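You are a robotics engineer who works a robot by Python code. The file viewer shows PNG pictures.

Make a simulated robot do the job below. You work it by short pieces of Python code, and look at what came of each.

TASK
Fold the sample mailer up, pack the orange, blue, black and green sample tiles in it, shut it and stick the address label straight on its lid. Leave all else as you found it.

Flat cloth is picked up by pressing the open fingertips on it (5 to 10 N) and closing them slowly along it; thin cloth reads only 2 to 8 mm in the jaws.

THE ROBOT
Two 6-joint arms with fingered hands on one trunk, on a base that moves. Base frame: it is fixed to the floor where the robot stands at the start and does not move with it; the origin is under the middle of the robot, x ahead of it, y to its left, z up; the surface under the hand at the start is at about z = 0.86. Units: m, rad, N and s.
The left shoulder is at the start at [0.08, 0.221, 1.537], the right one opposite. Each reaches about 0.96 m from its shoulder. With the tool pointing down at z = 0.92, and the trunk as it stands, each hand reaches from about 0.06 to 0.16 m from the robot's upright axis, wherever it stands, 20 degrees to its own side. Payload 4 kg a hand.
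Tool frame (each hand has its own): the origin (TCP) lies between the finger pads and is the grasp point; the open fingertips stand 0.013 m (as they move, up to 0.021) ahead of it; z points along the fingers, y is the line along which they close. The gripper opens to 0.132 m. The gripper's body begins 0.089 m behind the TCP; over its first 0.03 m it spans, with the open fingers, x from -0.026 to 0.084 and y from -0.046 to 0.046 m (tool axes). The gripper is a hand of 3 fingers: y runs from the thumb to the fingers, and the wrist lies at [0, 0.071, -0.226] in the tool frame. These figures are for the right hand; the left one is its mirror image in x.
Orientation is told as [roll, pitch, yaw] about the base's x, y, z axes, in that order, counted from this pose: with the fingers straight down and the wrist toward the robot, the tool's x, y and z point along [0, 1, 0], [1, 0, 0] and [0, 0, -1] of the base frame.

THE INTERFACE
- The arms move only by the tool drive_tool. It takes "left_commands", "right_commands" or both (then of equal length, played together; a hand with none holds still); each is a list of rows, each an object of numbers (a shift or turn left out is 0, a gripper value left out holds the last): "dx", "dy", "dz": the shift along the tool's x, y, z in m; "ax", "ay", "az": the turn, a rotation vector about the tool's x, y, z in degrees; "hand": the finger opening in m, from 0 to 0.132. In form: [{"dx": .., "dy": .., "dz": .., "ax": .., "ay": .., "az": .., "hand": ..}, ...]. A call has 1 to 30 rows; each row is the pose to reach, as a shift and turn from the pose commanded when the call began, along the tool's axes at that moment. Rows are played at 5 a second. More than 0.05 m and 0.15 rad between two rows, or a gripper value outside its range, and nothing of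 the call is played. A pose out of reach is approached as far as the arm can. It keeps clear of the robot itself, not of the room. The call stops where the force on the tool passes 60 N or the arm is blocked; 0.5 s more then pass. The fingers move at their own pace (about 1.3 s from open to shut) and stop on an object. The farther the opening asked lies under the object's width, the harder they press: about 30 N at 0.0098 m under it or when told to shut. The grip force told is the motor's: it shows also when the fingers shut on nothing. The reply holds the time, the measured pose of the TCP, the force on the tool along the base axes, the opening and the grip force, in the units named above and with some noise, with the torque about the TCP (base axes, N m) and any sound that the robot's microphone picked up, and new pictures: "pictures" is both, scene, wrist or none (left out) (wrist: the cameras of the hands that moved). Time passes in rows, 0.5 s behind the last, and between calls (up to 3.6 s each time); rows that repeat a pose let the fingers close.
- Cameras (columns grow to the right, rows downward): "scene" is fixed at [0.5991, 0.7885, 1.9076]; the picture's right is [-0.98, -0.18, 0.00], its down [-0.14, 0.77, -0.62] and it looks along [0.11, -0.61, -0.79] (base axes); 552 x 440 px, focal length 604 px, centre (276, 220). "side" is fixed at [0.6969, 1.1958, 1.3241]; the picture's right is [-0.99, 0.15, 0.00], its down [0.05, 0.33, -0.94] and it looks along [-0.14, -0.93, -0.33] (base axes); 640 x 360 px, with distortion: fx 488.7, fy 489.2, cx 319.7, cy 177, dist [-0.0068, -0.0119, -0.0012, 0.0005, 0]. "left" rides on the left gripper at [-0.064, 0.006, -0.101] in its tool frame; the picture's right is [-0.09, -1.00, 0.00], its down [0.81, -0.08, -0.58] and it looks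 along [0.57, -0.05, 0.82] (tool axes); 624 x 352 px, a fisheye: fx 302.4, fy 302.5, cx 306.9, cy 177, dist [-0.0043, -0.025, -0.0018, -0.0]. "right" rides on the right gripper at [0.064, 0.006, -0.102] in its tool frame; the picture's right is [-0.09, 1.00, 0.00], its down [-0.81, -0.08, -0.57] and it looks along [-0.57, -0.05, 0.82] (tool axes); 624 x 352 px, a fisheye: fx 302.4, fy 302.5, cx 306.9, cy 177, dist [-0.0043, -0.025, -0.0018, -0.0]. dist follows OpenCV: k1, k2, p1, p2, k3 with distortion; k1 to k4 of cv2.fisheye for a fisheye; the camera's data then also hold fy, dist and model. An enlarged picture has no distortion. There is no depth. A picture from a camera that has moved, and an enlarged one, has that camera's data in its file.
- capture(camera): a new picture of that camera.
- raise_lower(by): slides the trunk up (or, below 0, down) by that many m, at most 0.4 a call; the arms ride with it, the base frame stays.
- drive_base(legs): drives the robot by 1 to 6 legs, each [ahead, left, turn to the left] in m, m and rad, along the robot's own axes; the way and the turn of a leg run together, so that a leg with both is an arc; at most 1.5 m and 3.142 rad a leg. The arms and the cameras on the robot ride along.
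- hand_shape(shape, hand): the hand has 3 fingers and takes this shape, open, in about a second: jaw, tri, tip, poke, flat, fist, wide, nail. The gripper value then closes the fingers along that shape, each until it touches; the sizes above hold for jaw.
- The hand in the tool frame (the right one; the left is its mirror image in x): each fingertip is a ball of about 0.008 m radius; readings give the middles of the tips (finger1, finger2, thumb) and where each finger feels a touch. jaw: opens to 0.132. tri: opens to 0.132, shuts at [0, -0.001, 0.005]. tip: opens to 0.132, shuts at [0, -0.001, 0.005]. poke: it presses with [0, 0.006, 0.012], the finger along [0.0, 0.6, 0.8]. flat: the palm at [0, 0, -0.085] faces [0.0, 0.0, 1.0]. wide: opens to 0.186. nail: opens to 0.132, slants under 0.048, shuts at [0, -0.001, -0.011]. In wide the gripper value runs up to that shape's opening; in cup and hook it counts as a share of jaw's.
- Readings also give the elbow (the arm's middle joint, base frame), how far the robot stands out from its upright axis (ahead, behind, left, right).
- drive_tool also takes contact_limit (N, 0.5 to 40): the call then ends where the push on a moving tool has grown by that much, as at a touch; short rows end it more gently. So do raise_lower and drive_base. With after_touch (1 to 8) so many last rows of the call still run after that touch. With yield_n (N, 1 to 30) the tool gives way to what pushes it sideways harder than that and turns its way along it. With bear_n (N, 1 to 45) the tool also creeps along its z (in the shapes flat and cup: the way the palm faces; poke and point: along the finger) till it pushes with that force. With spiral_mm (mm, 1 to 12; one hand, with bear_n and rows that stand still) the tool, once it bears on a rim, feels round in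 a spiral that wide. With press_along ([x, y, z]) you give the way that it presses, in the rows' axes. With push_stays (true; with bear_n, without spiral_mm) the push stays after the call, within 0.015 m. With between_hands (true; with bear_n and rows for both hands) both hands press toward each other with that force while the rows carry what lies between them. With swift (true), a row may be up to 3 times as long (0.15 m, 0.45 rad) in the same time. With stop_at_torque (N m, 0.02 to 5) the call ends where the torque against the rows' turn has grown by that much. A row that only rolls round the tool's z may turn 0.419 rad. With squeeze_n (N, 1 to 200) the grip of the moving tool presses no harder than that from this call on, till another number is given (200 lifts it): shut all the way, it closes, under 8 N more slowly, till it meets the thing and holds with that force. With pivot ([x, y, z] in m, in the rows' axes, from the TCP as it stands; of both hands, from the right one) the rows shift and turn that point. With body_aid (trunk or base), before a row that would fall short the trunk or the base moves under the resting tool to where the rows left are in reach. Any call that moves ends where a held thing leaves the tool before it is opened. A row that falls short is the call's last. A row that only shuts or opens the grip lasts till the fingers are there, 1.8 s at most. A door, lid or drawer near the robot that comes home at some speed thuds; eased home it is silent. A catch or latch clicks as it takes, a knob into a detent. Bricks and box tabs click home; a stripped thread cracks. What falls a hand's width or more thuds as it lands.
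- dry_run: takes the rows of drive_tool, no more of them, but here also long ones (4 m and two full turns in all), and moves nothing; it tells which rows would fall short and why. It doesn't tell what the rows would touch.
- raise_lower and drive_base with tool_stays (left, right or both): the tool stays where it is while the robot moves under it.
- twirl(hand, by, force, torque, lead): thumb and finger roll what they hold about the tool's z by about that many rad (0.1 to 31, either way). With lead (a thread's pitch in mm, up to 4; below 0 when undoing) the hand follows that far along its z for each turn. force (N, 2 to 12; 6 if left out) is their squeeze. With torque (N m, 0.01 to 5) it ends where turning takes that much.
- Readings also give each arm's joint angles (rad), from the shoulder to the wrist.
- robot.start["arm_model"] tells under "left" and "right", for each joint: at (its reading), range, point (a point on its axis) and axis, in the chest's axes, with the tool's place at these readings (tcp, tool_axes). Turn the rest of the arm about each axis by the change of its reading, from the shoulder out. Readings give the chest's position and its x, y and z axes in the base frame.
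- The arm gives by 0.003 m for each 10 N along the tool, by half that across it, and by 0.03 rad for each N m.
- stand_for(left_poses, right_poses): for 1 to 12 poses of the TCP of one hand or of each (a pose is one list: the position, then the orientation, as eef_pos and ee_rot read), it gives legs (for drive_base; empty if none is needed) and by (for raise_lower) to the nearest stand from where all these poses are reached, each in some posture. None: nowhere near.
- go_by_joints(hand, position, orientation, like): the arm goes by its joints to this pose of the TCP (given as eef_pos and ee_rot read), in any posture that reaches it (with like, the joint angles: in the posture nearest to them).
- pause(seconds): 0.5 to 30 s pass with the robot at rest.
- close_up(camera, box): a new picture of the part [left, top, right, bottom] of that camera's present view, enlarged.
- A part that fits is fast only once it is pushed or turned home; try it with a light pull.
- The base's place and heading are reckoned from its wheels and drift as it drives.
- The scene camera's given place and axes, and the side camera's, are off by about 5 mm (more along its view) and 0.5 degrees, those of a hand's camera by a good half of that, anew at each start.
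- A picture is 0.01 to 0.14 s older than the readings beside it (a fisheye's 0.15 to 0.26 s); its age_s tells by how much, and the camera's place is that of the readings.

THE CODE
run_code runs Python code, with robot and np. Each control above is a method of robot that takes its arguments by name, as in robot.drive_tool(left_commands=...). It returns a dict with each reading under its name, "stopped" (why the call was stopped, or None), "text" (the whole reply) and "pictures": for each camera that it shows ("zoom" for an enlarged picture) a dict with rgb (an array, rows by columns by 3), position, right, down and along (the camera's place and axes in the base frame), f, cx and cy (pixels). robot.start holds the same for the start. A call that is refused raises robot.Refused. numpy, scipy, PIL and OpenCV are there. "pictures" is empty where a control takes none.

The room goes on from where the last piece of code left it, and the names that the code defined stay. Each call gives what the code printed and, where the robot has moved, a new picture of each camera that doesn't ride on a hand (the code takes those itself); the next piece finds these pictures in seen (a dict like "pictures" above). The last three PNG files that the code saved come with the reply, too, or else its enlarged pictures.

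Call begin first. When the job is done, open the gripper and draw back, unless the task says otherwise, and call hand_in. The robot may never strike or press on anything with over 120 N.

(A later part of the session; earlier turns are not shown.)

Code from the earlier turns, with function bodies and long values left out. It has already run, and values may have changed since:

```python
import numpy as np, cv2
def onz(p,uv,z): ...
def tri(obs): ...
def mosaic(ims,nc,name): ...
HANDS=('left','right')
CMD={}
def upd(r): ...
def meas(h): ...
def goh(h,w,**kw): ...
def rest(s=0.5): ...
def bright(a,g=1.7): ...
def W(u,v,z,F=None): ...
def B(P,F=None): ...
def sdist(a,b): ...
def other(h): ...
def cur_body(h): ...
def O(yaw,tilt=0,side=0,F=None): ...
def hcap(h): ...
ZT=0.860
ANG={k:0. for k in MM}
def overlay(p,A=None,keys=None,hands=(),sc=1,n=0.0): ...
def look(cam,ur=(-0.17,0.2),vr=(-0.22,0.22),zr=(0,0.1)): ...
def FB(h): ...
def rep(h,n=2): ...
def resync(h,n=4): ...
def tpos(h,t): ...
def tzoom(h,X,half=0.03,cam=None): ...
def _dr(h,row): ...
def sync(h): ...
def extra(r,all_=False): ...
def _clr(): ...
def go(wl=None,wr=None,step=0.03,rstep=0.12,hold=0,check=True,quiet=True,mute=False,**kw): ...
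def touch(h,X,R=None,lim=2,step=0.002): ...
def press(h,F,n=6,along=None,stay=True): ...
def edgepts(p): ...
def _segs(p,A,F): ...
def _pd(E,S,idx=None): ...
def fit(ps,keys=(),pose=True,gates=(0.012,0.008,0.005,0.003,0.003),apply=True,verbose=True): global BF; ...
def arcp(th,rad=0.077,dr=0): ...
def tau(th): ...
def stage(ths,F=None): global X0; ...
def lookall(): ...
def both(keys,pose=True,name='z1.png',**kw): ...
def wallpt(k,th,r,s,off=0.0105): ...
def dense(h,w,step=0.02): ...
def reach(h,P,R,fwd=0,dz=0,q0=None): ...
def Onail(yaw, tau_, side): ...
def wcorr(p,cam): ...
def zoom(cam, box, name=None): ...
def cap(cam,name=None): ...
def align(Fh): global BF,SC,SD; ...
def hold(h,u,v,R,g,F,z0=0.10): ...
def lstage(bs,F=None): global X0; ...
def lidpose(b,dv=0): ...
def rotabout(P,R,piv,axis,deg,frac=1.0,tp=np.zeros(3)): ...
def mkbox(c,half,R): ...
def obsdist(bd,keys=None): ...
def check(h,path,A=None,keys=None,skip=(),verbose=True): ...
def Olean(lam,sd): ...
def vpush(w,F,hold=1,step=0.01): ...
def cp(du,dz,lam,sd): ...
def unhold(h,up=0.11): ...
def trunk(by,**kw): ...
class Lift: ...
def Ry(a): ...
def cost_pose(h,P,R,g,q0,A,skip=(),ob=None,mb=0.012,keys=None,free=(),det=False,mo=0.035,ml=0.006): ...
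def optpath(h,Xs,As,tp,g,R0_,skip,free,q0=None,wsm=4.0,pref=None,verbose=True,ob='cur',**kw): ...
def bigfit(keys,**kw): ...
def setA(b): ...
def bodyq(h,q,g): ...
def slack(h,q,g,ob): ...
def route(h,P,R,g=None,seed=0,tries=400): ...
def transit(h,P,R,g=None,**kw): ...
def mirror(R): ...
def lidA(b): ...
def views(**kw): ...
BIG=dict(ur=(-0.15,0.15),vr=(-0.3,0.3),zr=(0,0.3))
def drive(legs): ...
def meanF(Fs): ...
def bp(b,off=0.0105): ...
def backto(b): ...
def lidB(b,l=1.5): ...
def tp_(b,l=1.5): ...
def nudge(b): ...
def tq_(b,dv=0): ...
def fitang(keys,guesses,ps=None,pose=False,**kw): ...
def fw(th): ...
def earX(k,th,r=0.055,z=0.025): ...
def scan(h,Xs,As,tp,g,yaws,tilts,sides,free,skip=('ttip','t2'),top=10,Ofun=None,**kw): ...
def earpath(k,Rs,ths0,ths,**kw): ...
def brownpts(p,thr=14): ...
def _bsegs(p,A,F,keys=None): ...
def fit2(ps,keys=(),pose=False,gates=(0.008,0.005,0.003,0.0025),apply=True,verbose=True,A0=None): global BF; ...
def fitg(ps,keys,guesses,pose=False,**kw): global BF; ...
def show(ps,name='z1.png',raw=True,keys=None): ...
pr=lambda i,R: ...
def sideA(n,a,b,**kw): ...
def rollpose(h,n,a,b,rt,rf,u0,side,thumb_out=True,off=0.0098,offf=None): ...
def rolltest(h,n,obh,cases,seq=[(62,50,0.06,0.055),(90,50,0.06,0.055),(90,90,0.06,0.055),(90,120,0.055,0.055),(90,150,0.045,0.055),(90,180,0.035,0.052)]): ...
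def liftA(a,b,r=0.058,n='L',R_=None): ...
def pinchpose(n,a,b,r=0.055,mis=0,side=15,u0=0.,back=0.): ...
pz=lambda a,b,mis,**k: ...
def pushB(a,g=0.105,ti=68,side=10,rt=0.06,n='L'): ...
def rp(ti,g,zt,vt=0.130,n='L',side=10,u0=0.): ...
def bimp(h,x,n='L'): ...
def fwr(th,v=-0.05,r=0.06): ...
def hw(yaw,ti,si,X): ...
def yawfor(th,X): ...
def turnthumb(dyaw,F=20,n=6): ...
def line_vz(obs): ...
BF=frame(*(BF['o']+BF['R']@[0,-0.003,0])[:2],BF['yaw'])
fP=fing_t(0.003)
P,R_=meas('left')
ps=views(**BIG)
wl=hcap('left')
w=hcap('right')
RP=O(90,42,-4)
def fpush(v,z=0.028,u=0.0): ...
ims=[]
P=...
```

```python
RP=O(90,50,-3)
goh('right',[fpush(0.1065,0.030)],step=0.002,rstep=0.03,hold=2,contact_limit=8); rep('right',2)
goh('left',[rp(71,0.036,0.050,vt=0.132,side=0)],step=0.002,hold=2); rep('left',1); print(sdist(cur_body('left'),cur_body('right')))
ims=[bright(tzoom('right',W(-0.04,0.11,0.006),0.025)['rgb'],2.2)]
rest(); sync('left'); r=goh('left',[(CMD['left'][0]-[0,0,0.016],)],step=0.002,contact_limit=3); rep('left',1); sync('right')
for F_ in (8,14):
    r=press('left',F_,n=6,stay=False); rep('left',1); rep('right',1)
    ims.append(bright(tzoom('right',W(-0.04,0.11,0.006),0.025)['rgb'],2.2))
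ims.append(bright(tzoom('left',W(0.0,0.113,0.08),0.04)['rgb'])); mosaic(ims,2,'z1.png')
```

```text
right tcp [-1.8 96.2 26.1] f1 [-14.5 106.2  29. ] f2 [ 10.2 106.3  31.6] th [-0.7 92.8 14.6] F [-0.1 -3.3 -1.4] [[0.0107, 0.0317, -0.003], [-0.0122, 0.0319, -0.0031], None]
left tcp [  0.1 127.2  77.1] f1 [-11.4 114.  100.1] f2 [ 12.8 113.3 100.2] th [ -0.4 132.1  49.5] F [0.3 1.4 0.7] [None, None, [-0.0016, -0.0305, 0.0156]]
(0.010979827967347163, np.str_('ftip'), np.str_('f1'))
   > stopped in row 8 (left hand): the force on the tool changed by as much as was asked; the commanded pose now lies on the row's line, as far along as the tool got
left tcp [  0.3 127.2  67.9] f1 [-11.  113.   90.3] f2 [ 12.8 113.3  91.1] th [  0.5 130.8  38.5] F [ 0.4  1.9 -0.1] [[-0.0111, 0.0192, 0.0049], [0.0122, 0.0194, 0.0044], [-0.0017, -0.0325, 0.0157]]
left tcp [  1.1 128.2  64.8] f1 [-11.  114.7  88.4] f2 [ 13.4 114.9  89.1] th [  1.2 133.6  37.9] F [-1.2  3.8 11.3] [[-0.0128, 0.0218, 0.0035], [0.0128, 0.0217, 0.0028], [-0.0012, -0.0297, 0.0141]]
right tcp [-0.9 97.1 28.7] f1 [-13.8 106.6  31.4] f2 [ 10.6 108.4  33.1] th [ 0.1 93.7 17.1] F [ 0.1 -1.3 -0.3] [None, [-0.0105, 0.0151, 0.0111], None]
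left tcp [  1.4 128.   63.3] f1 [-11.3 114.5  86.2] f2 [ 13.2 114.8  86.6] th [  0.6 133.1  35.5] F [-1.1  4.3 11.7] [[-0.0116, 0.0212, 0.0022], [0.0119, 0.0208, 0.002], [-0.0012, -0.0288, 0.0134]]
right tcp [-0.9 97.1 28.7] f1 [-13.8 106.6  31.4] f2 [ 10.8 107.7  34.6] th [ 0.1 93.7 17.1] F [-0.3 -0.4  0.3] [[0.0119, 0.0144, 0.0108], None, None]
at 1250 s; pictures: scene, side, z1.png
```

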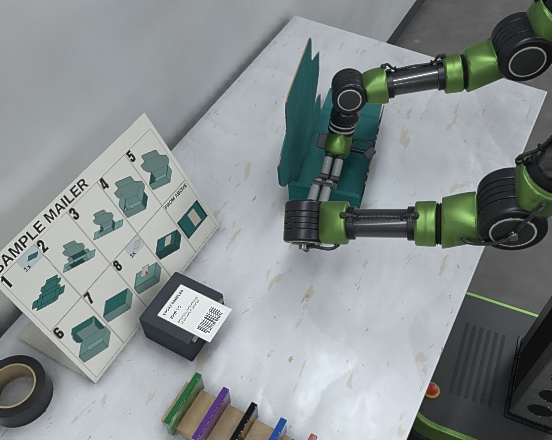

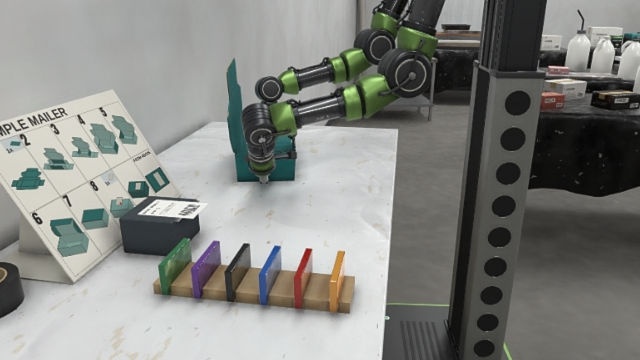

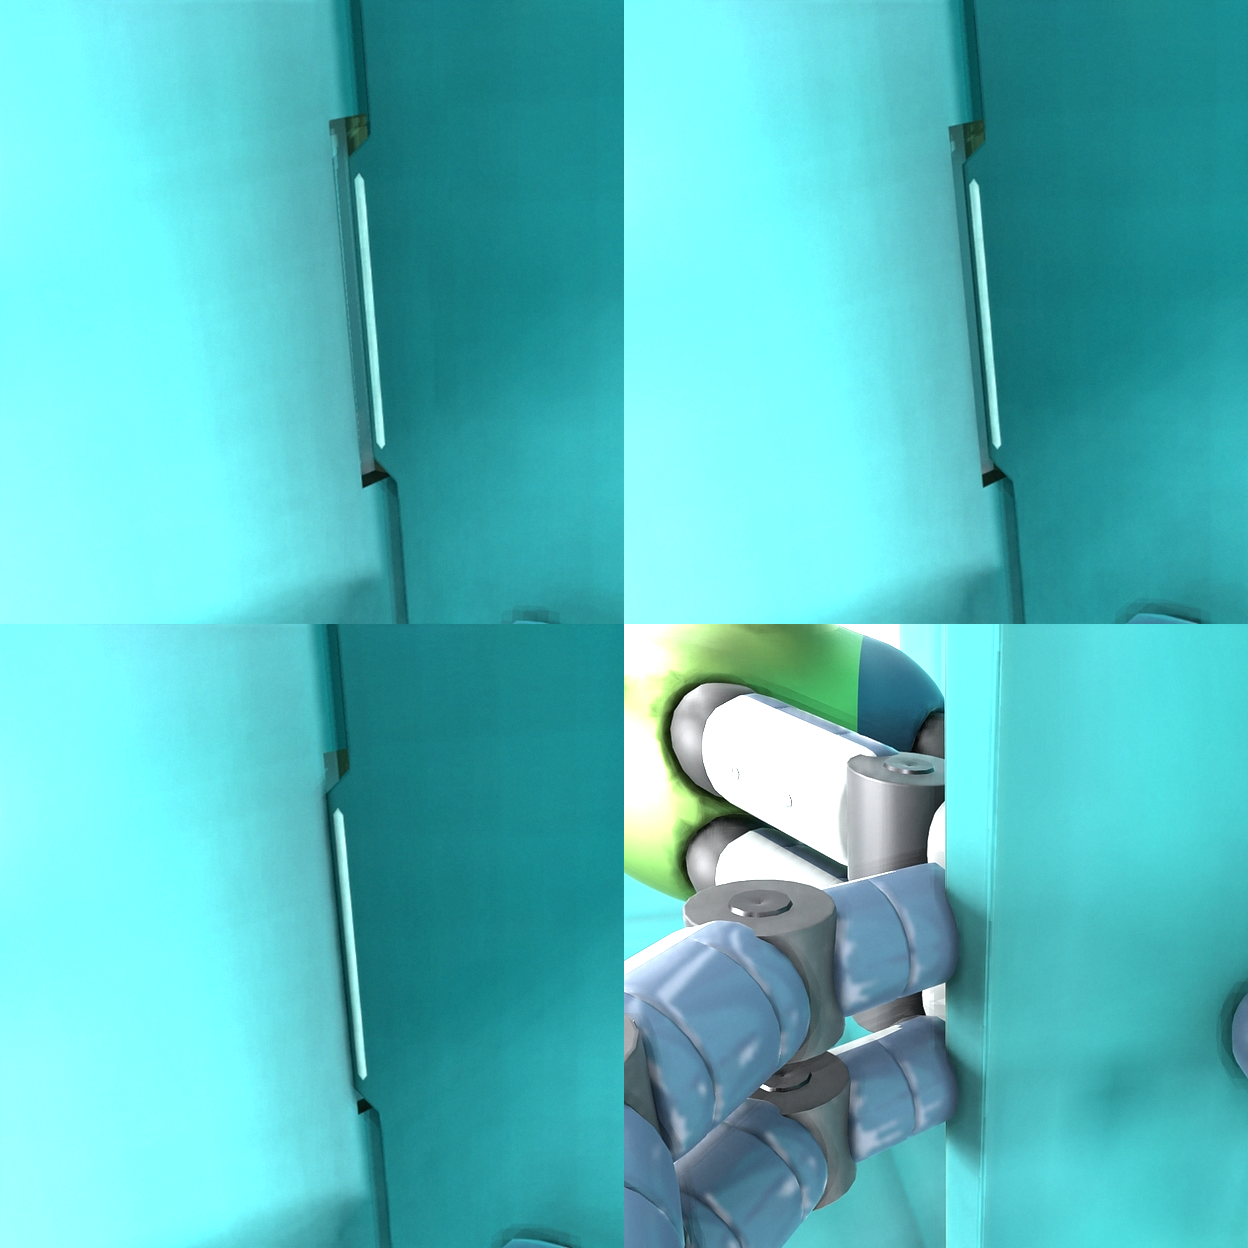

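```python
sync('left'); ims=[]
for k in range(5):
    P,R_,g_=CMD['left']; r=goh('left',[(P-[0,0,0.003],R_)],step=0.001,hold=3,mute=True); print(extra(r),end=' '); P_,T,F=rep('left',1); rep('right',1)
    ims.append(bright(tzoom('right',W(-0.04,0.11,0.006),0.025)['rgb'],2.2))
    if extra(r) or r['stopped'] or F[2]>24 or B(T[0])[2]<0.081: break
mosaic(ims,3,'z1.png')
```

```text
[] left tcp [  1.5 127.6  60.8] f1 [-10.9 113.9  82.8] f2 [ 13.5 115.   82.8] th [  1.3 133.   32.8] F [0.5 4.8 9.6] [[-0.0118, 0.0232, -0.0007], [0.0124, 0.0228, 0.0006], [-0.0005, -0.0302, 0.0145]]
right tcp [-0.8 97.2 28.6] f1 [-12.8 106.8  31.7] f2 [ 11.  107.8  34.5] th [ 0.3 93.8 17. ] F [-0.2 -0.7 -0. ] [None, [-0.0113, 0.0132, 0.0124], [0.0011, -0.0504, -0.0342]]
[] left tcp [  0.3 127.5  55.5] f1 [-12.9 113.5  79.4] f2 [ 11.9 114.1  79.3] th [  0.6 132.5  29.4] F [-0.8  3.2 10. ] [[-0.0125, 0.0261, -0.0018], [0.0106, 0.0258, 0.0012], [-0.0015, -0.0287, 0.0138]]
right tcp [-0.8 97.  29.2] f1 [-12.9 106.7  32.3] f2 [ 11.  106.8  33.3] th [-0.9 92.8 19.4] F [ 0.2 -0.8  1.4] [None, [-0.0109, 0.0128, 0.0117], [0.0009, -0.0506, -0.0355]]
at 1255 s; pictures: scene, side, z1.png
```

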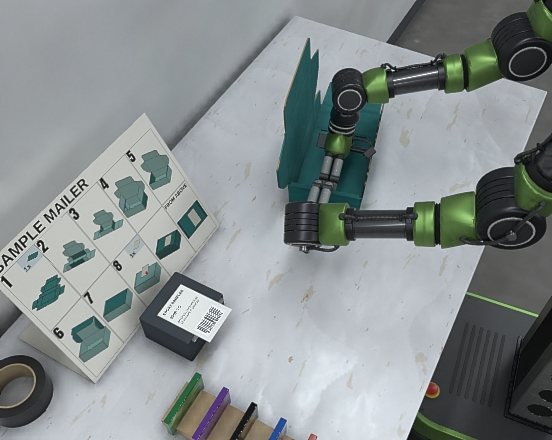

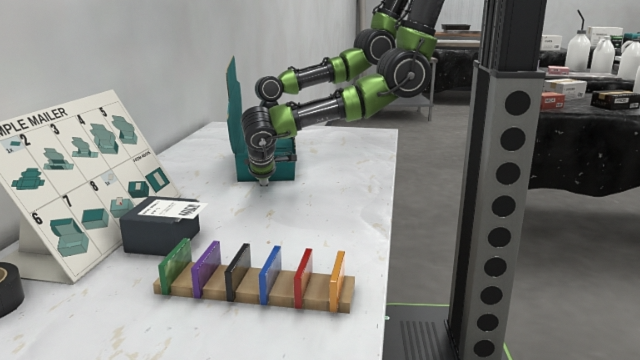

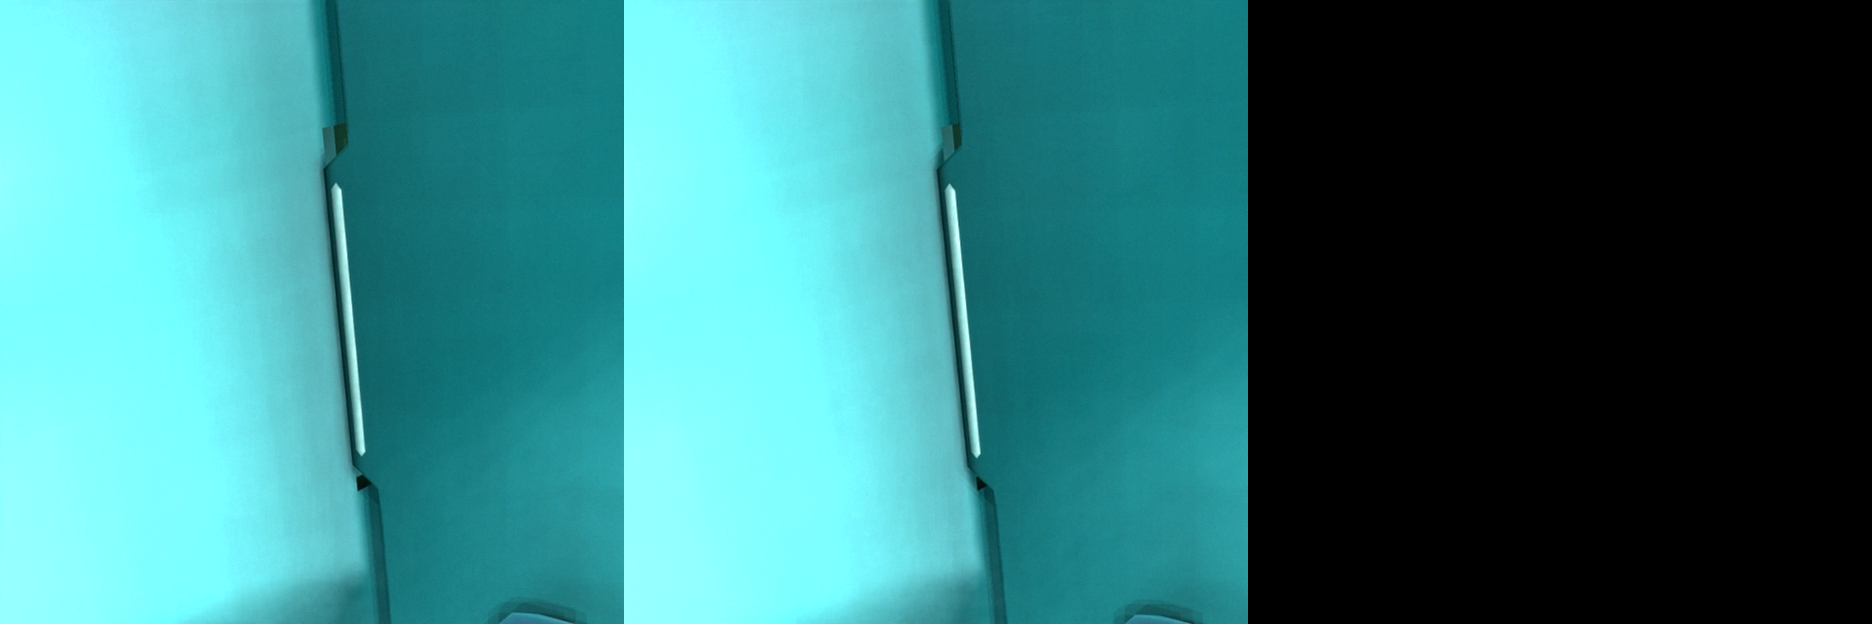

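```python
sync('left'); P,R_,g_=CMD['left']
goh('left',[(P+[0,0,0.012],R_)],step=0.002,hold=1); rep('left',1)
goh('left',[rp(71,0.036,0.058,vt=0.132,side=0)],step=0.002,hold=2); rep('left',1); 
if CMD['left'][0][2]<ZT+0.08: goh('left',[rp(71,0.036,0.058,vt=0.132,side=0)],step=0.002,hold=2); rep('left',1)
rep('right',1)
z1=tzoom('right',W(-0.04,0.11,0.006),0.025); z2=tzoom('right',W(-0.06,0.113,0.08),0.022); z3=look('scene',ur=(0.03,0.09),vr=(0.09,0.13),zr=(0.05,0.09)); z4=tzoom('left',W(0.05,0.113,0.08),0.03)
mosaic([bright(z1['rgb'],2.2),bright(z2['rgb'],1.8),bright(z3['rgb'],1.5),bright(z4['rgb'],1.3)],2,'z1.png'); print([B(z['position']) for z in(z2,z3,z4)])
```

```text
left tcp [  0.2 126.7  66.4] f1 [-11.3 113.7  89.3] f2 [ 12.5 111.7  88.8] th [ -0.3 132.5  42.7] F [ 0.1  1.8 -0.2] [[-0.011, 0.0199, 0.0035], [0.0124, 0.0201, 0.0039], [-0.0043, -0.0253, 0.014]]
left tcp [  0.3 127.6  84. ] f1 [-11.8 114.8 106.4] f2 [ 12.4 114.7 106.6] th [ -0.5 132.9  58.4] F [-0.2  1.8 -0.8] [None, None, [-0.0048, -0.0291, 0.014]]
right tcp [ 0.1 96.2 26.4] f1 [-11.7 106.8  28.6] f2 [ 12.  105.9  30.6] th [ 0.5 93.  15.1] F [ 0.7 -1.8 -0.1] [[0.0105, 0.0317, -0.002], [-0.0112, 0.0315, -0.0029], None]
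[array([-0.0718,  0.0213,  0.0967]), array([-0.1337,  0.9737,  1.0475]), array([-0.0591,  0.2254,  0.1262])]
at 1262 s; pictures: scene, side, z1.png
```

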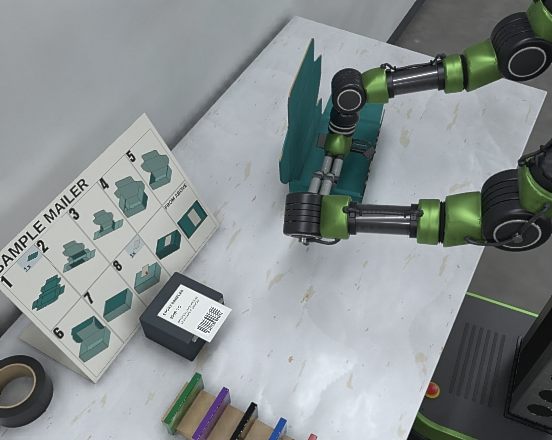

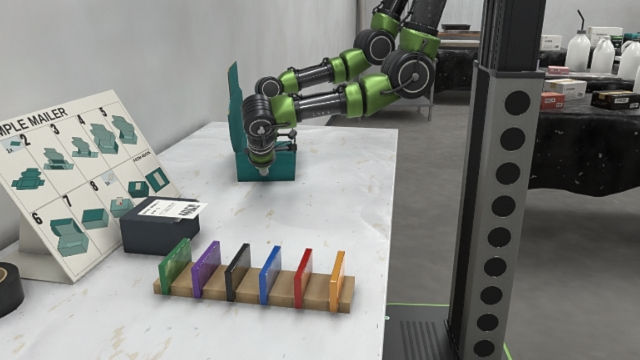

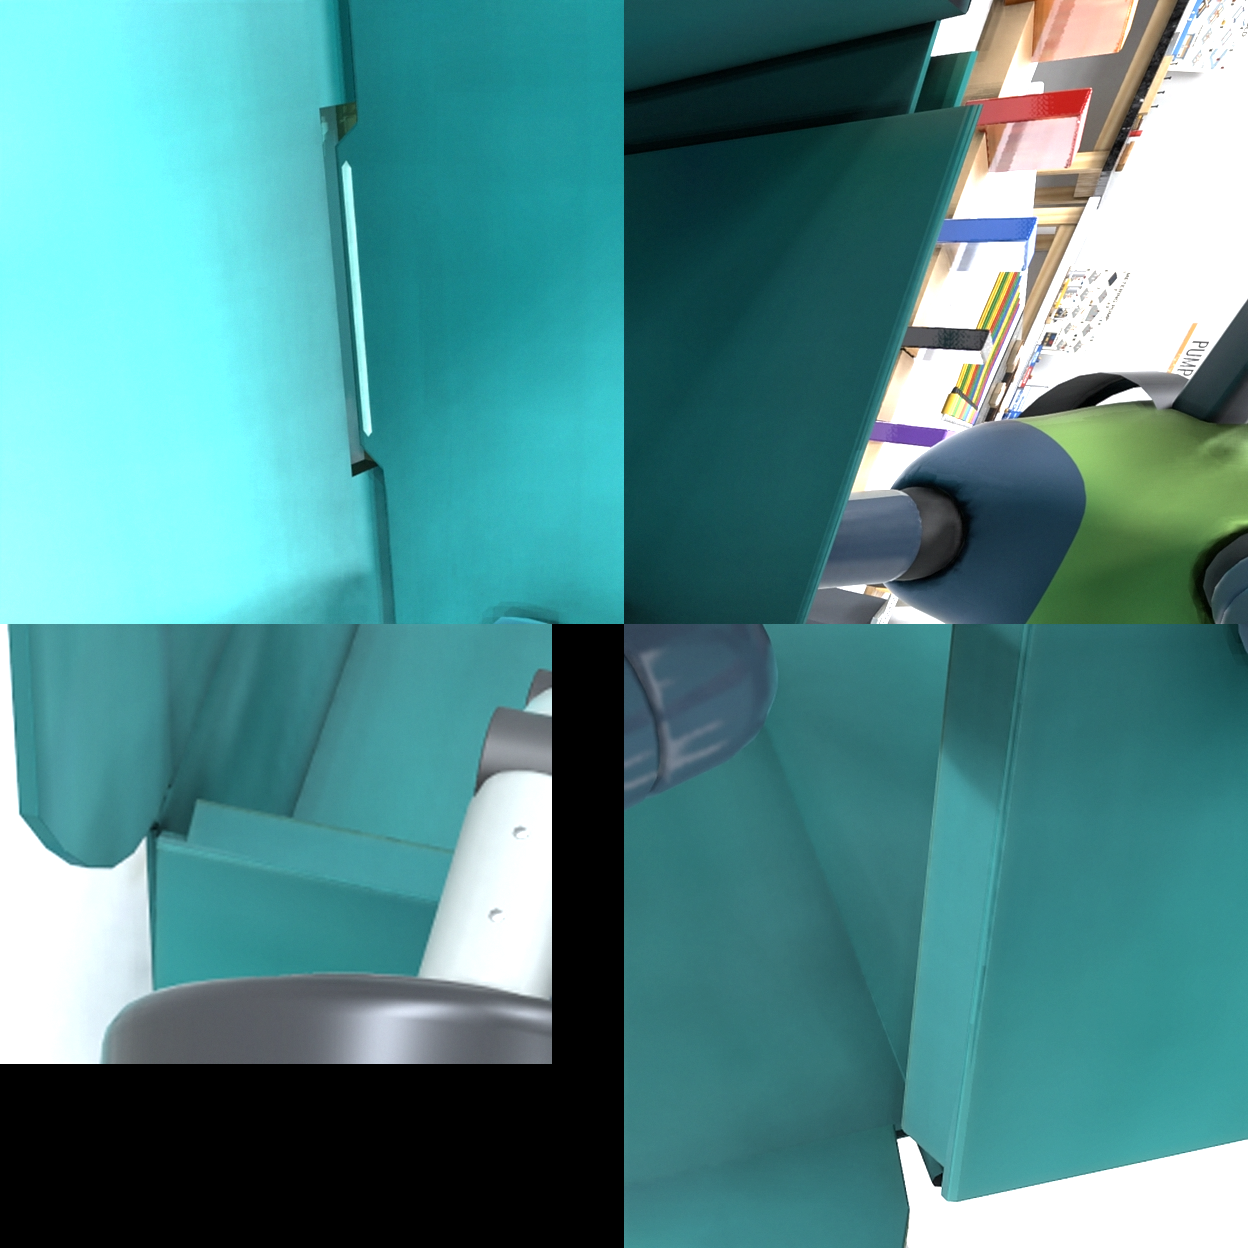

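```python
for a,b in [((198,176),(279,506)),((187,215),(324,533)),((159,213),(325,575))]:
    X,res=tri([(z3,a),(z4,b)]); print(np.round(B(X)*1000,1),np.round(np.array(res)*1000,1))
print(line_vz([(z3,[(198,176),(448,226)]),(z2,[(356,105),(178,620)])]))
print(line_vz([(z3,[(198,176),(448,226)]),(z4,[(328,0),(279,506)])]), line_vz([(z3,[(187,215),(435,277)]),(z4,[(397,0),(324,533)])]))
print('slot near edge',np.round(B(onz(z1,(320,108),ZT+0.003))*1000,1),np.round(B(onz(z1,(352,474),ZT+0.003))*1000,1))
```

```text
[ 71.4 118.   84.8] [1.3 1.3]
[ 71.7 122.7  81.2] [1. 1.]
[ 75.9 124.2  81.6] [1.4 1.4]
(array([115.5,  83.8]), array([-0. ,  0. , -0.1,  0.1]))
(array([114.3,  82.4]), array([-0. ,  0. ,  0.1, -0.2])) (array([121. ,  79.4]), array([ 0.9, -0.9, -0.2,  0.2]))
slot near edge [-58.6 114.6   3. ] [-26.8 114.3   3. ]
at 1262 s; pictures: none, as the robot has not moved
```

```python
P,R_,g_=CMD['right']; r=goh('right',[(P-[0,0,0.008],R_)],step=0.001,contact_limit=4,mute=True); rep('right',2); sync('left')
goh('left',[rp(76.5,0.036,0.052,vt=0.1325,side=0)],step=0.002,hold=2); rep('left',2)
ims=[bright(tzoom('right',W(-0.04,0.113,0.006),0.025)['rgb'],2.2)]
r=goh('left',[(CMD['left'][0]-[0,0,0.016],)],step=0.002,contact_limit=3,mute=True); rep('left',1); sync('right')
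def pressdown(h,n=5,dz=0.003,Fmax=24,zmin=0.083,tabpt=(-0.04,0.113,0.006)):
    for k in range(n):
        P,R_,g_=CMD[h]; r=goh(h,[(P-[0,0,dz],R_)],step=0.001,hold=3,mute=True); CMD[h]=(P-[0,0,dz],R_,g_) if not r['stopped'] else CMD[h]
        print(extra(r),end=' '); P_,T,F=rep(h,1); print('     other F',np.round(FB(other(h)),1))
        ims.append(bright(tzoom(other(h),W(*tabpt),0.025)['rgb'],2.2))
        if extra(r) or r['stopped'] or F[2]>Fmax or B(T[0])[2]<zmin: break
pressdown('left',5); mosaic(ims,3,'z1.png')
```

```text
right tcp [ 0.1 95.7 20. ] f1 [-12.  105.5  22.9] f2 [ 11.9 105.5  24.2] th [ 0.3 92.4 10.9] F [ 0.3 -1.5  4.3] [None, [-0.0108, 0.0308, -0.0024], [0.0037, -0.0164, 0.0088]]
left tcp [  0.3 130.7  77.2] f1 [-11.8 120.2 100.7] f2 [ 12.4 120.  101. ] th [  0.7 132.9  48.5] F [-0.1  1.8  0.5] [None, None, [-0.0046, -0.031, 0.0139]]
left tcp [  1.1 130.5  73.8] f1 [-11.  119.9  97.3] f2 [ 13.2 119.8  97.6] th [  1.1 133.5  45.1] F [0.6 1.5 0.4] [None, None, [-0.003, -0.0302, 0.014]]
[] left tcp [  0.9 130.5  71.9] f1 [-11.2 120.   95.4] f2 [ 13.  119.8  95.7] th [  0.6 133.5  44.6] F [-0.6  2.   0.7] [None, None, [-0.0042, -0.0289, 0.0152]]
     other F [-0.7 -2.1  3.2]
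[] left tcp [  0.7 132.   70.2] f1 [-11.4 121.4  93.7] f2 [ 12.8 121.3  94. ] th [  1.5 134.3  43.6] F [-0.8  2.6  0.8] [None, None, [-0.0037, -0.0294, 0.0146]]
     other F [ 0.7 -1.7  1.6]
[] left tcp [  0.9 131.   65. ] f1 [-11.  120.1  90.7] f2 [ 13.1 119.9  90. ] th [  1.3 133.7  36.9] F [-0.3  2.2  2.5] [[-0.0122, 0.0207, 0.0094], [0.0119, 0.0212, 0.0102], [-0.0047, -0.0297, 0.0152]]
     other F [ 0.6 -1.7  1.1]
[] left tcp [  1.7 130.7  63.5] f1 [-10.4 119.5  88.5] f2 [ 13.8 119.7  88.6] th [  1.6 132.5  36.3] F [-1.6  3.1  6.2] [[-0.0119, 0.0224, 0.0086], [0.0108, 0.0225, 0.0093], [-0.0041, -0.0304, 0.0147]]
     other F [ 0.4 -1.9  1. ]
[] left tcp [  0.8 130.5  63.3] f1 [-11.7 119.4  89. ] f2 [ 13.1 118.9  88.1] th [  1.1 133.2  35. ] F [-2.1  2.7 12.6] [[-0.012, 0.0216, 0.0084], [0.0109, 0.0213, 0.0082], [-0.0044, -0.0293, 0.0138]]
     other F [ 1.2 -2.   0.3]
at 1281 s; pictures: scene, side, z1.png
```

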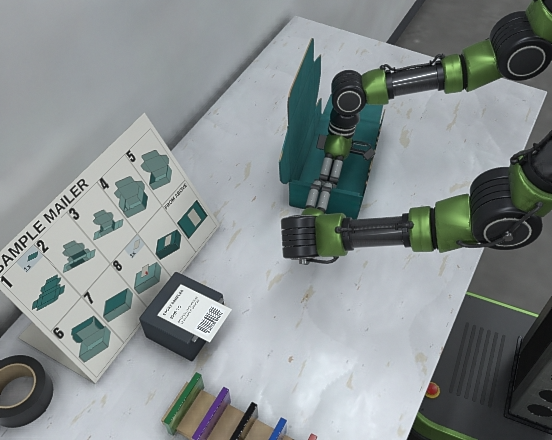

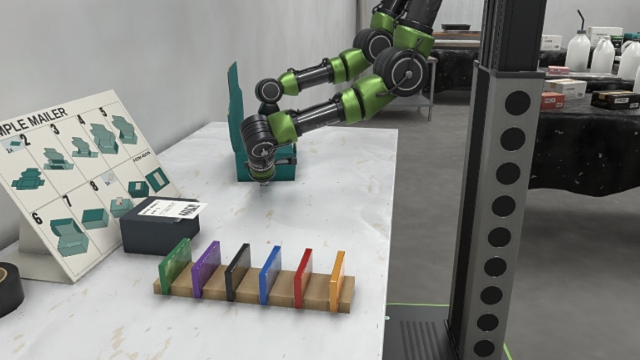

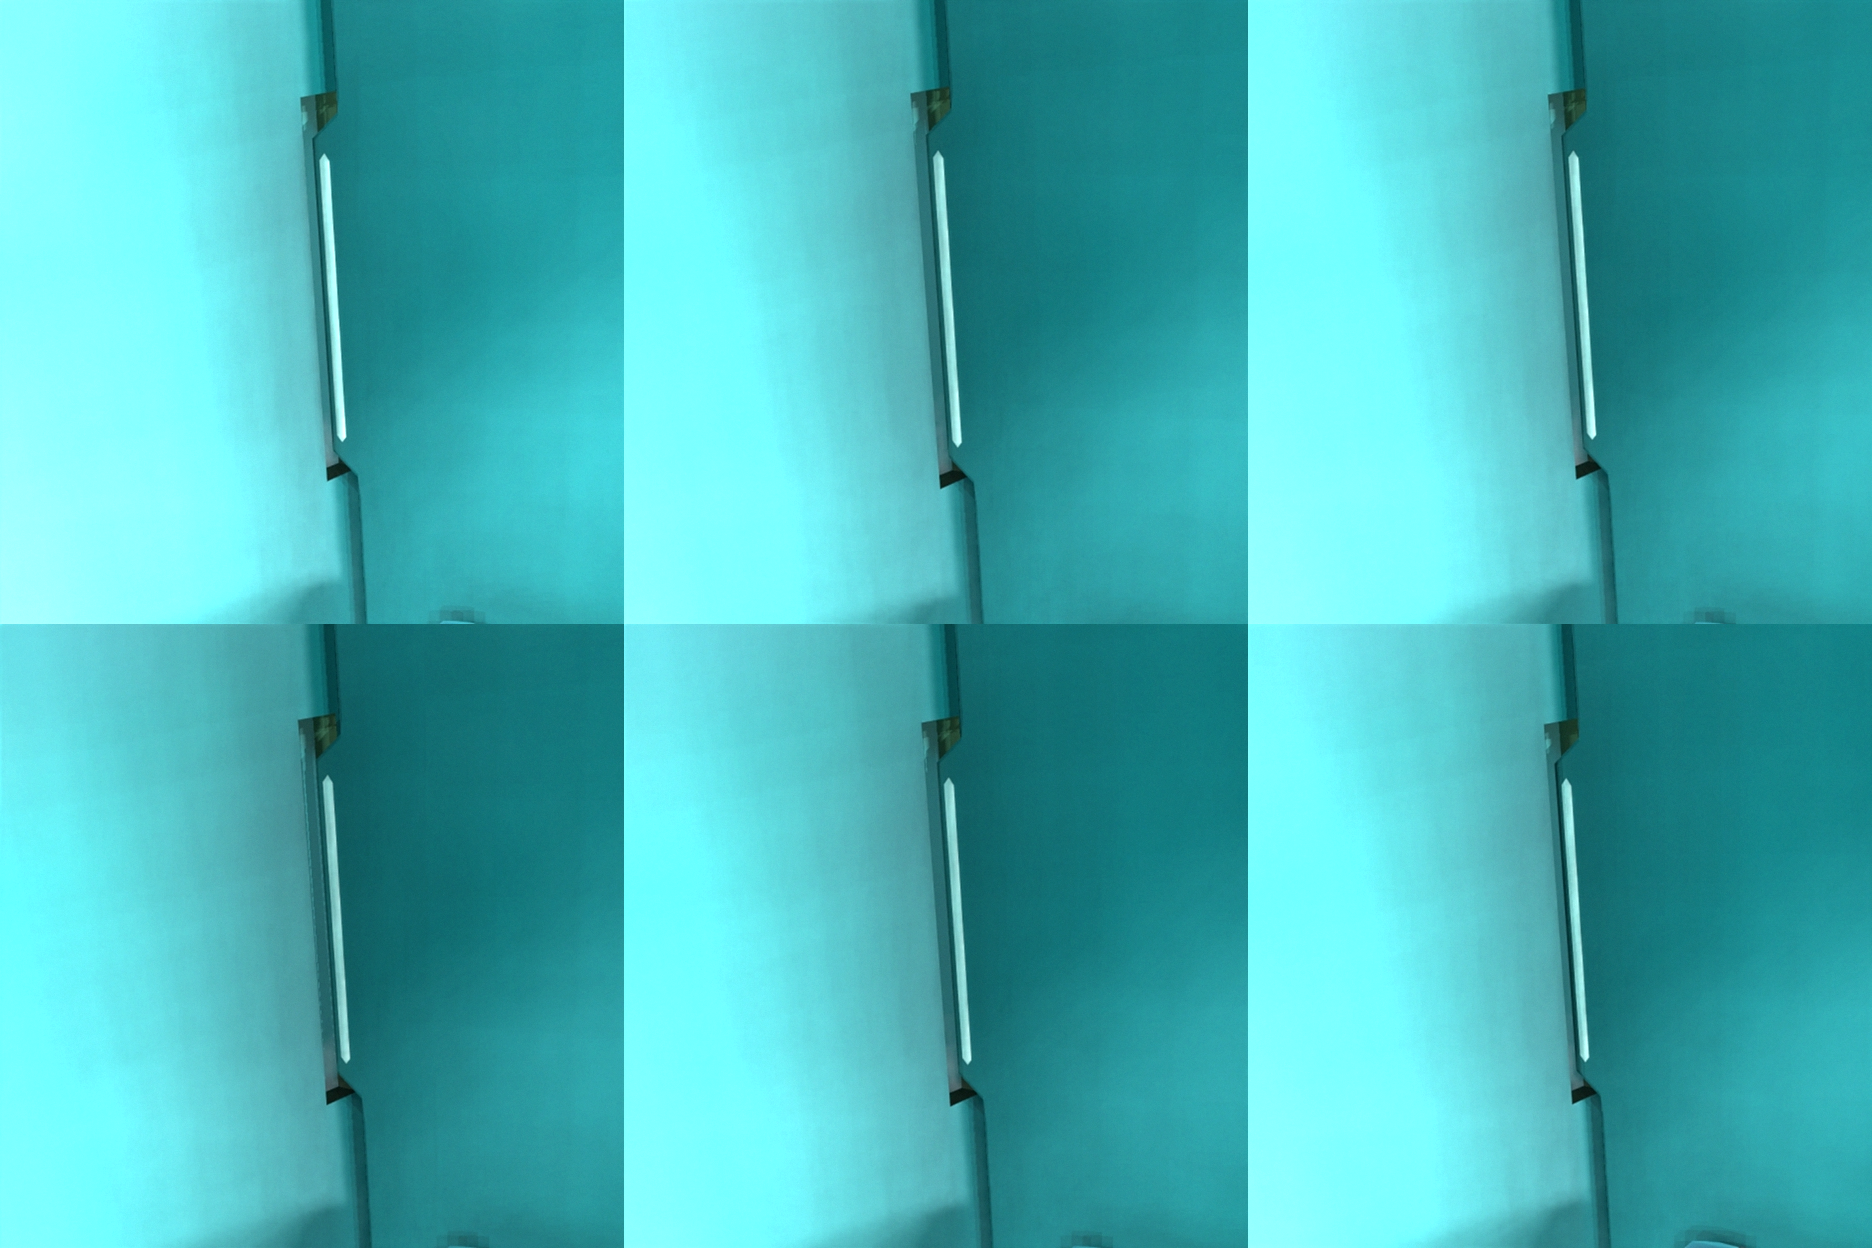

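```python
ims=[]; pressdown('left',6,dz=0.004,Fmax=27); mosaic(ims,3,'z1.png')
```

```text
[] left tcp [  1.7 129.9  61.5] f1 [-11.1 119.1  87. ] f2 [ 14.2 118.6  86.9] th [  1.4 132.7  34.6] F [-1.   3.3 20.4] [[-0.0125, 0.0228, 0.0063], [0.0115, 0.0218, 0.0063], [-0.0032, -0.0291, 0.0138]]
     other F [-0.  -2.3 -0.6]
[] left tcp [  2.4 131.5  61. ] f1 [ -9.7 120.7  87.5] f2 [ 13.3 120.8  86.7] th [  3.4 132.5  33.2] F [-2.6  3.1 28.7] [[-0.0112, 0.0241, 0.0075], [0.0114, 0.0231, 0.0066], [-0.0021, -0.0304, 0.0157]]
     other F [ 0.4 -2.   0.3]
at 1286 s; pictures: scene, side, z1.png
```

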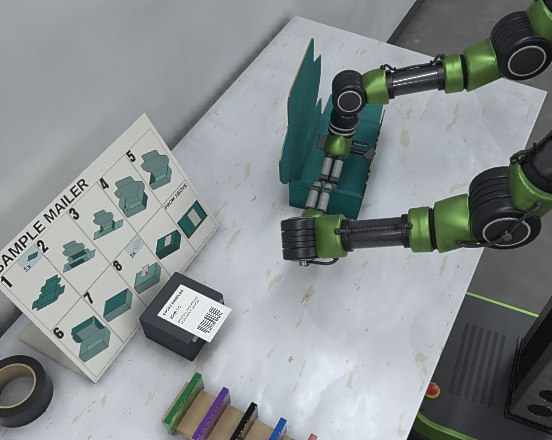

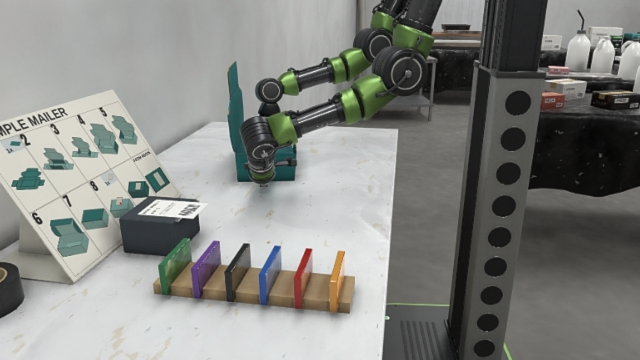

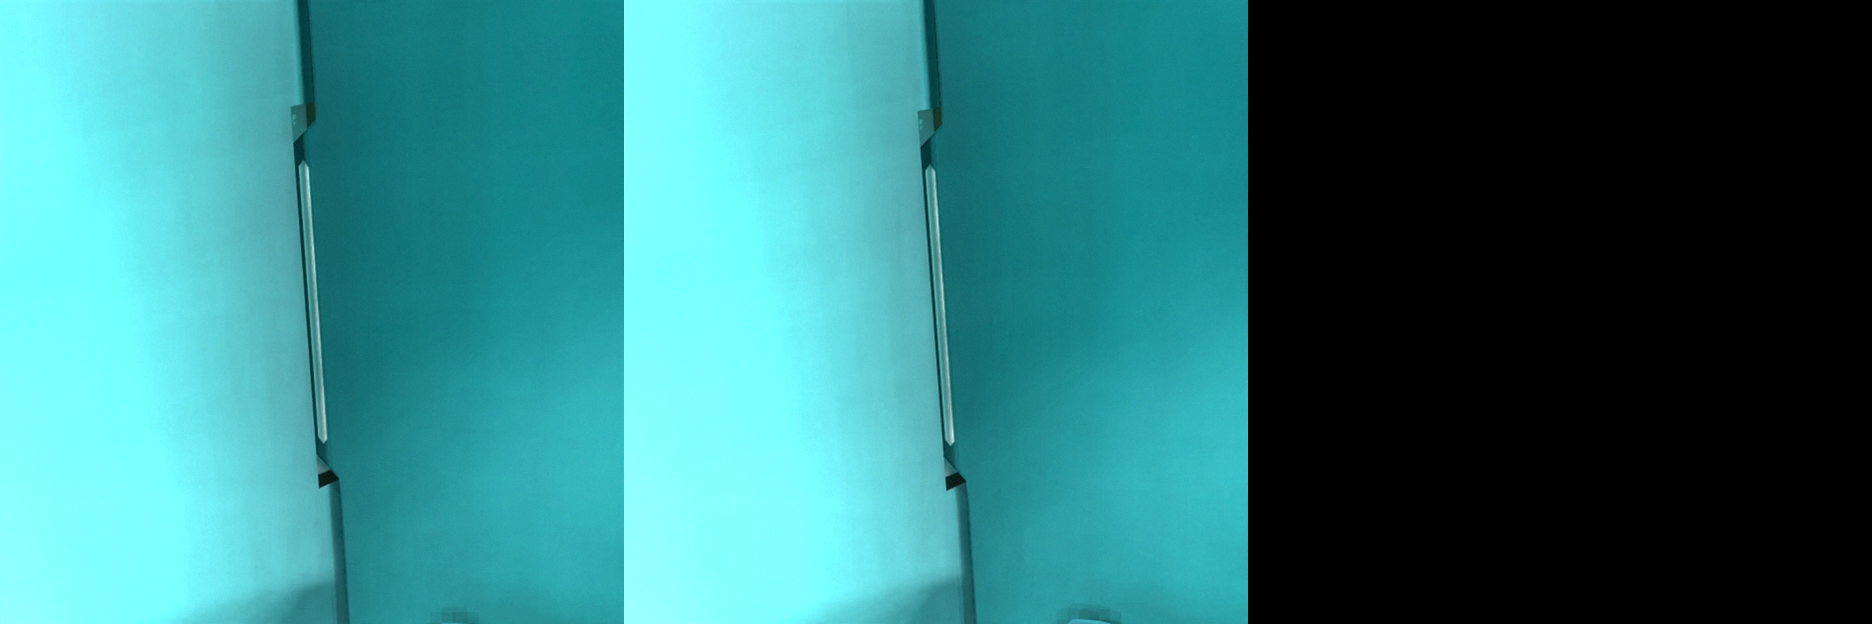

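```python
_upd0=upd if '_upd0' not in globals() else _upd0
def upd(r):
    for l in r['text'].split('\n'):
        if any(s in l.lower() for s in('sound','click','thud','crack','heard')): print('   SOUND>',l)
    return _upd0(r)
ims=[]; sync('right'); P,R_,g_=CMD['right']
goh('right',[(P+BF['R']@[0,-0.004,0.004],R_),(P+BF['R']@[0,-0.012,0.006],R_)],step=0.002,hold=2); rep('right',1); rep('left',1)
ims.append(bright(tzoom('right',W(-0.04,0.113,0.006),0.025)['rgb'],2.2))
P,R_,g_=CMD['left']
for dz in (0.008,0.014,0.020,0.03):
    goh('left',[(P+[0,0,dz],R_)],step=0.002,hold=2,mute=True); rep('left',1); ims.append(bright(tzoom('right',W(-0.04,0.113,0.006),0.025)['rgb'],2.2))
mosaic(ims,3,'z1.png')
```

```text
right tcp [ 0.5 82.3 28.4] f1 [-12.1  91.5  31.4] f2 [11.9 91.1 32. ] th [ 0.5 78.1 17. ] F [-0.1  0.1 -0. ] 
left tcp [  2.9 131.2  62.8] f1 [ -8.9 120.   88.9] f2 [ 13.9 121.3  86.6] th [  3.2 133.6  34.9] F [-2.8  2.6 32. ] [[-0.0113, 0.0221, 0.0067], [0.0104, 0.0218, 0.0071], [-0.0026, -0.0297, 0.0151]]
left tcp [  1.1 131.9  64.5] f1 [-11.2 122.9  86.5] f2 [ 13.7 123.2  85.9] th [  1.  134.4  39.2] F [-1.6  2.  19.4] [[-0.0117, 0.0174, 0.0067], [0.0107, 0.0177, 0.007], [-0.0032, -0.0272, 0.0134]]
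left tcp [  1.9 129.9  65.4] f1 [ -9.4 120.   87.2] f2 [ 13.7 119.2  87.3] th [  1.9 132.3  40.2] F [0.3 1.4 3.2] [[-0.0116, 0.0165, 0.0066], [0.0112, 0.0164, 0.0077], [-0.0045, -0.0269, 0.0137]]
left tcp [  1.6 130.1  72.2] f1 [-10.4 118.7  95.4] f2 [ 14.4 119.3  96.6] th [  2.1 131.4  45.5] F [-0.3 -0.3 -0.3] 
left tcp [  0.7 129.8  83. ] f1 [-11.3 118.4 106.2] f2 [ 13.5 119.  107.5] th [  1.2 131.   56.3] F [0.1 0.5 0.2] [None, None, [-0.0053, -0.0299, 0.0149]]
at 1299 s; pictures: scene, side, z1.png
```

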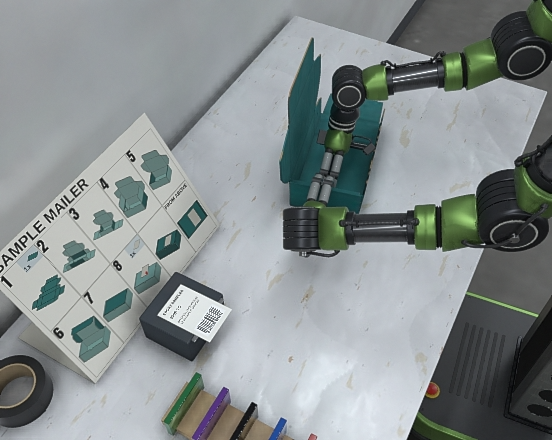

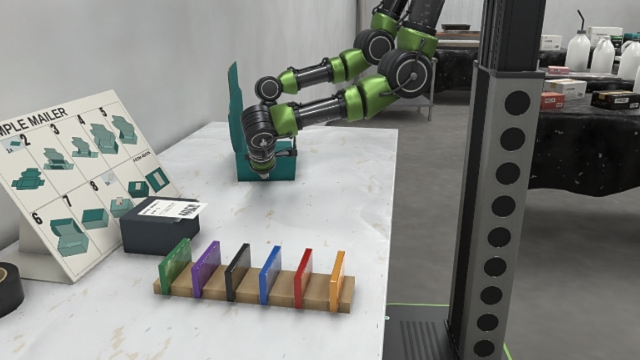

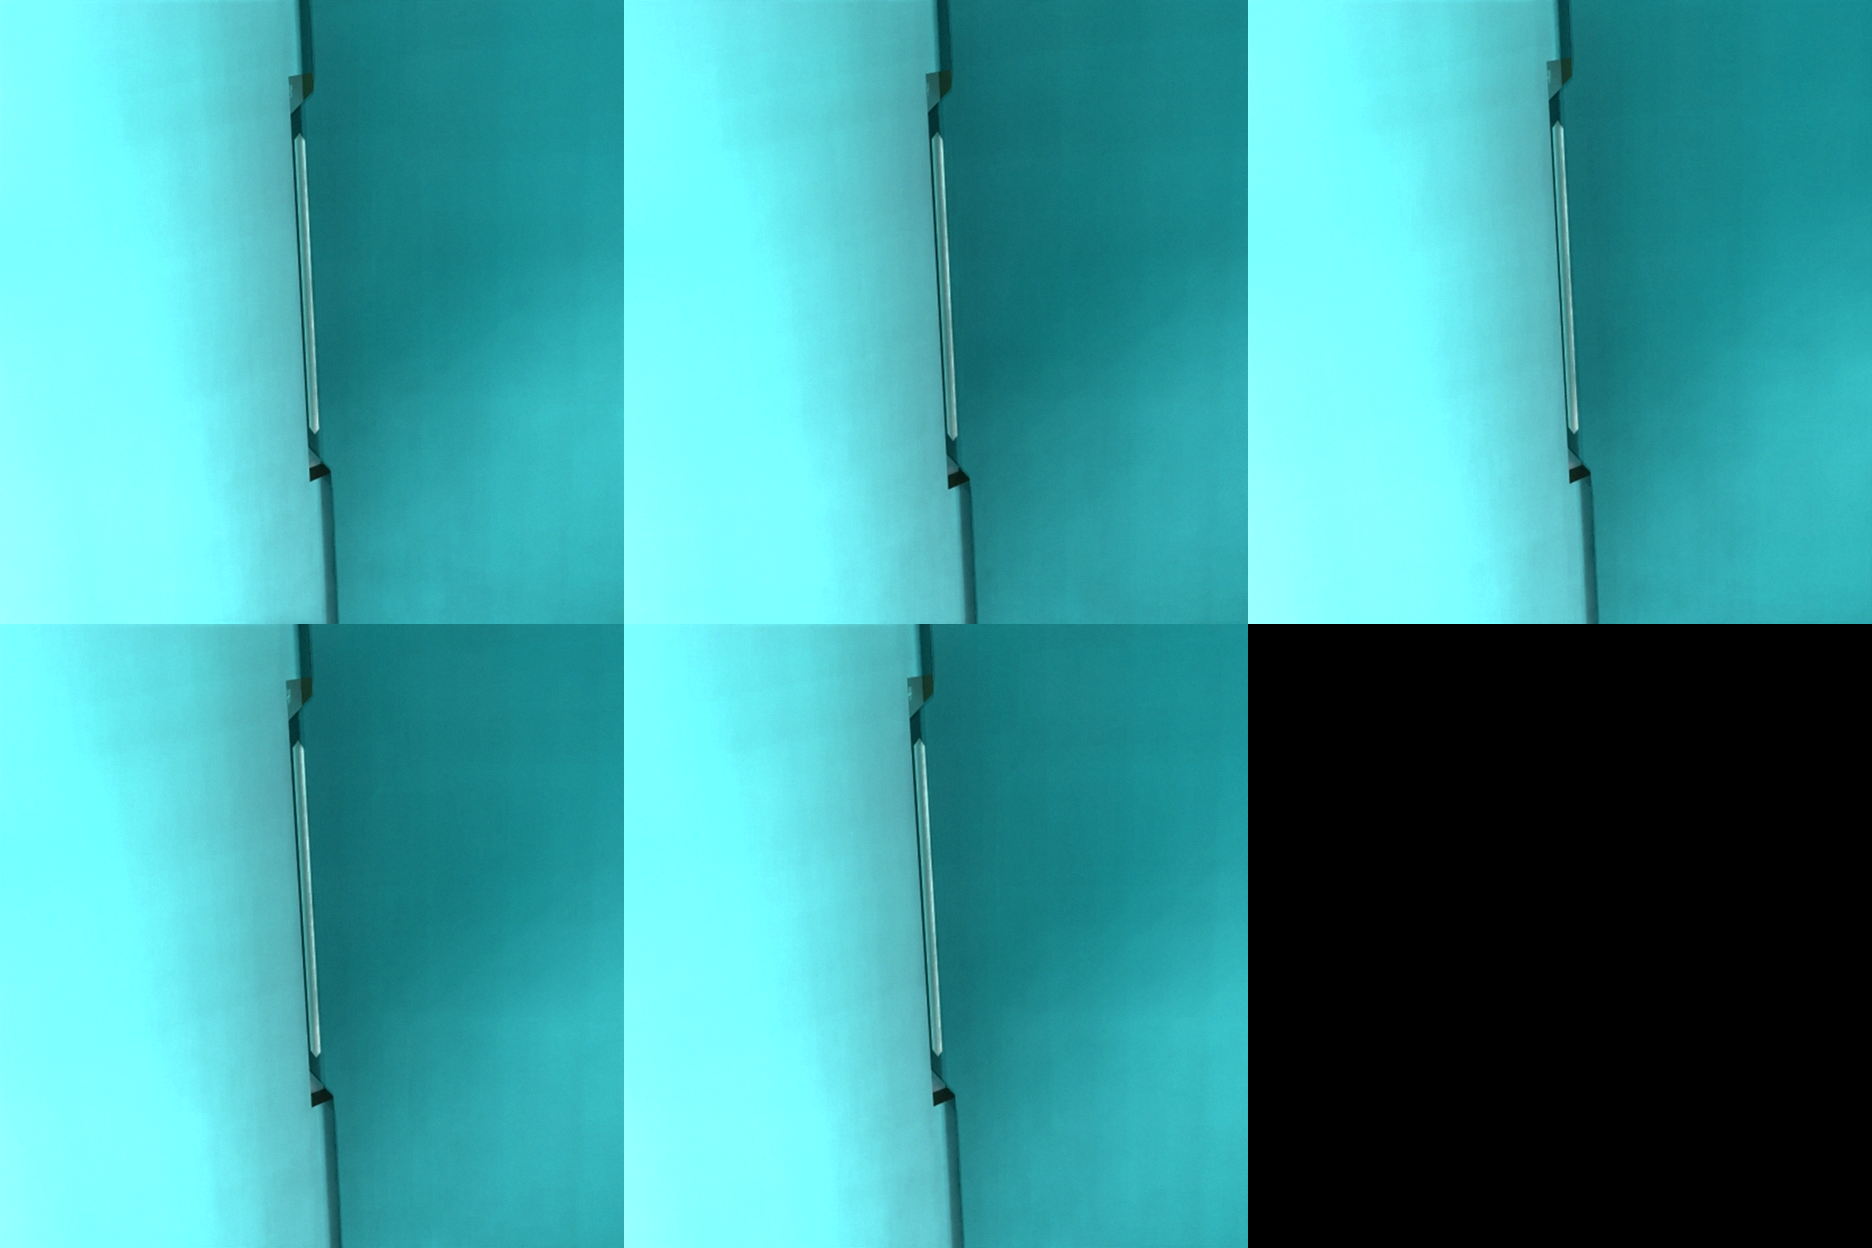

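```python
sync('left'); sync('right'); ANG.update(sideL=90,spL=90,inL=90)
P,R_,g_=CMD['left']; goh('left',[(P+BF['R']@[0,0.02,0.005],),(P+BF['R']@[-0.05,0.07,0.08],)])
P,R_,g_=CMD['right']; goh('right',[(P+BF['R']@[0,-0.03,0.03],),(P+BF['R']@[0,-0.06,0.09],R_,0.08)],hold=2); rest()
w=hcap('right'); za=tzoom('right',W(-0.04,0.113,0.006),0.025); zb=tzoom('right',W(0.04,0.113,0.006),0.025); wl=hcap('left')
ps=views(**BIG); fit2(ps+[w,wl],['front','back','lid','sideL'],pose=True)
mosaic([bright(za['rgb'],2.2),bright(zb['rgb'],2.2),overlay(w),overlay(ps[0]),overlay(ps[1]),overlay(wl)],3,'z1.png')
```

```text
fit: shift [-0.6  2.1] dyaw -0.35 {'front': 88.3, 'back': 88.6, 'lid': -1.9, 'sideL': 91.6} score 1179/2339
at 1305 s; pictures: scene, side, z1.png
```

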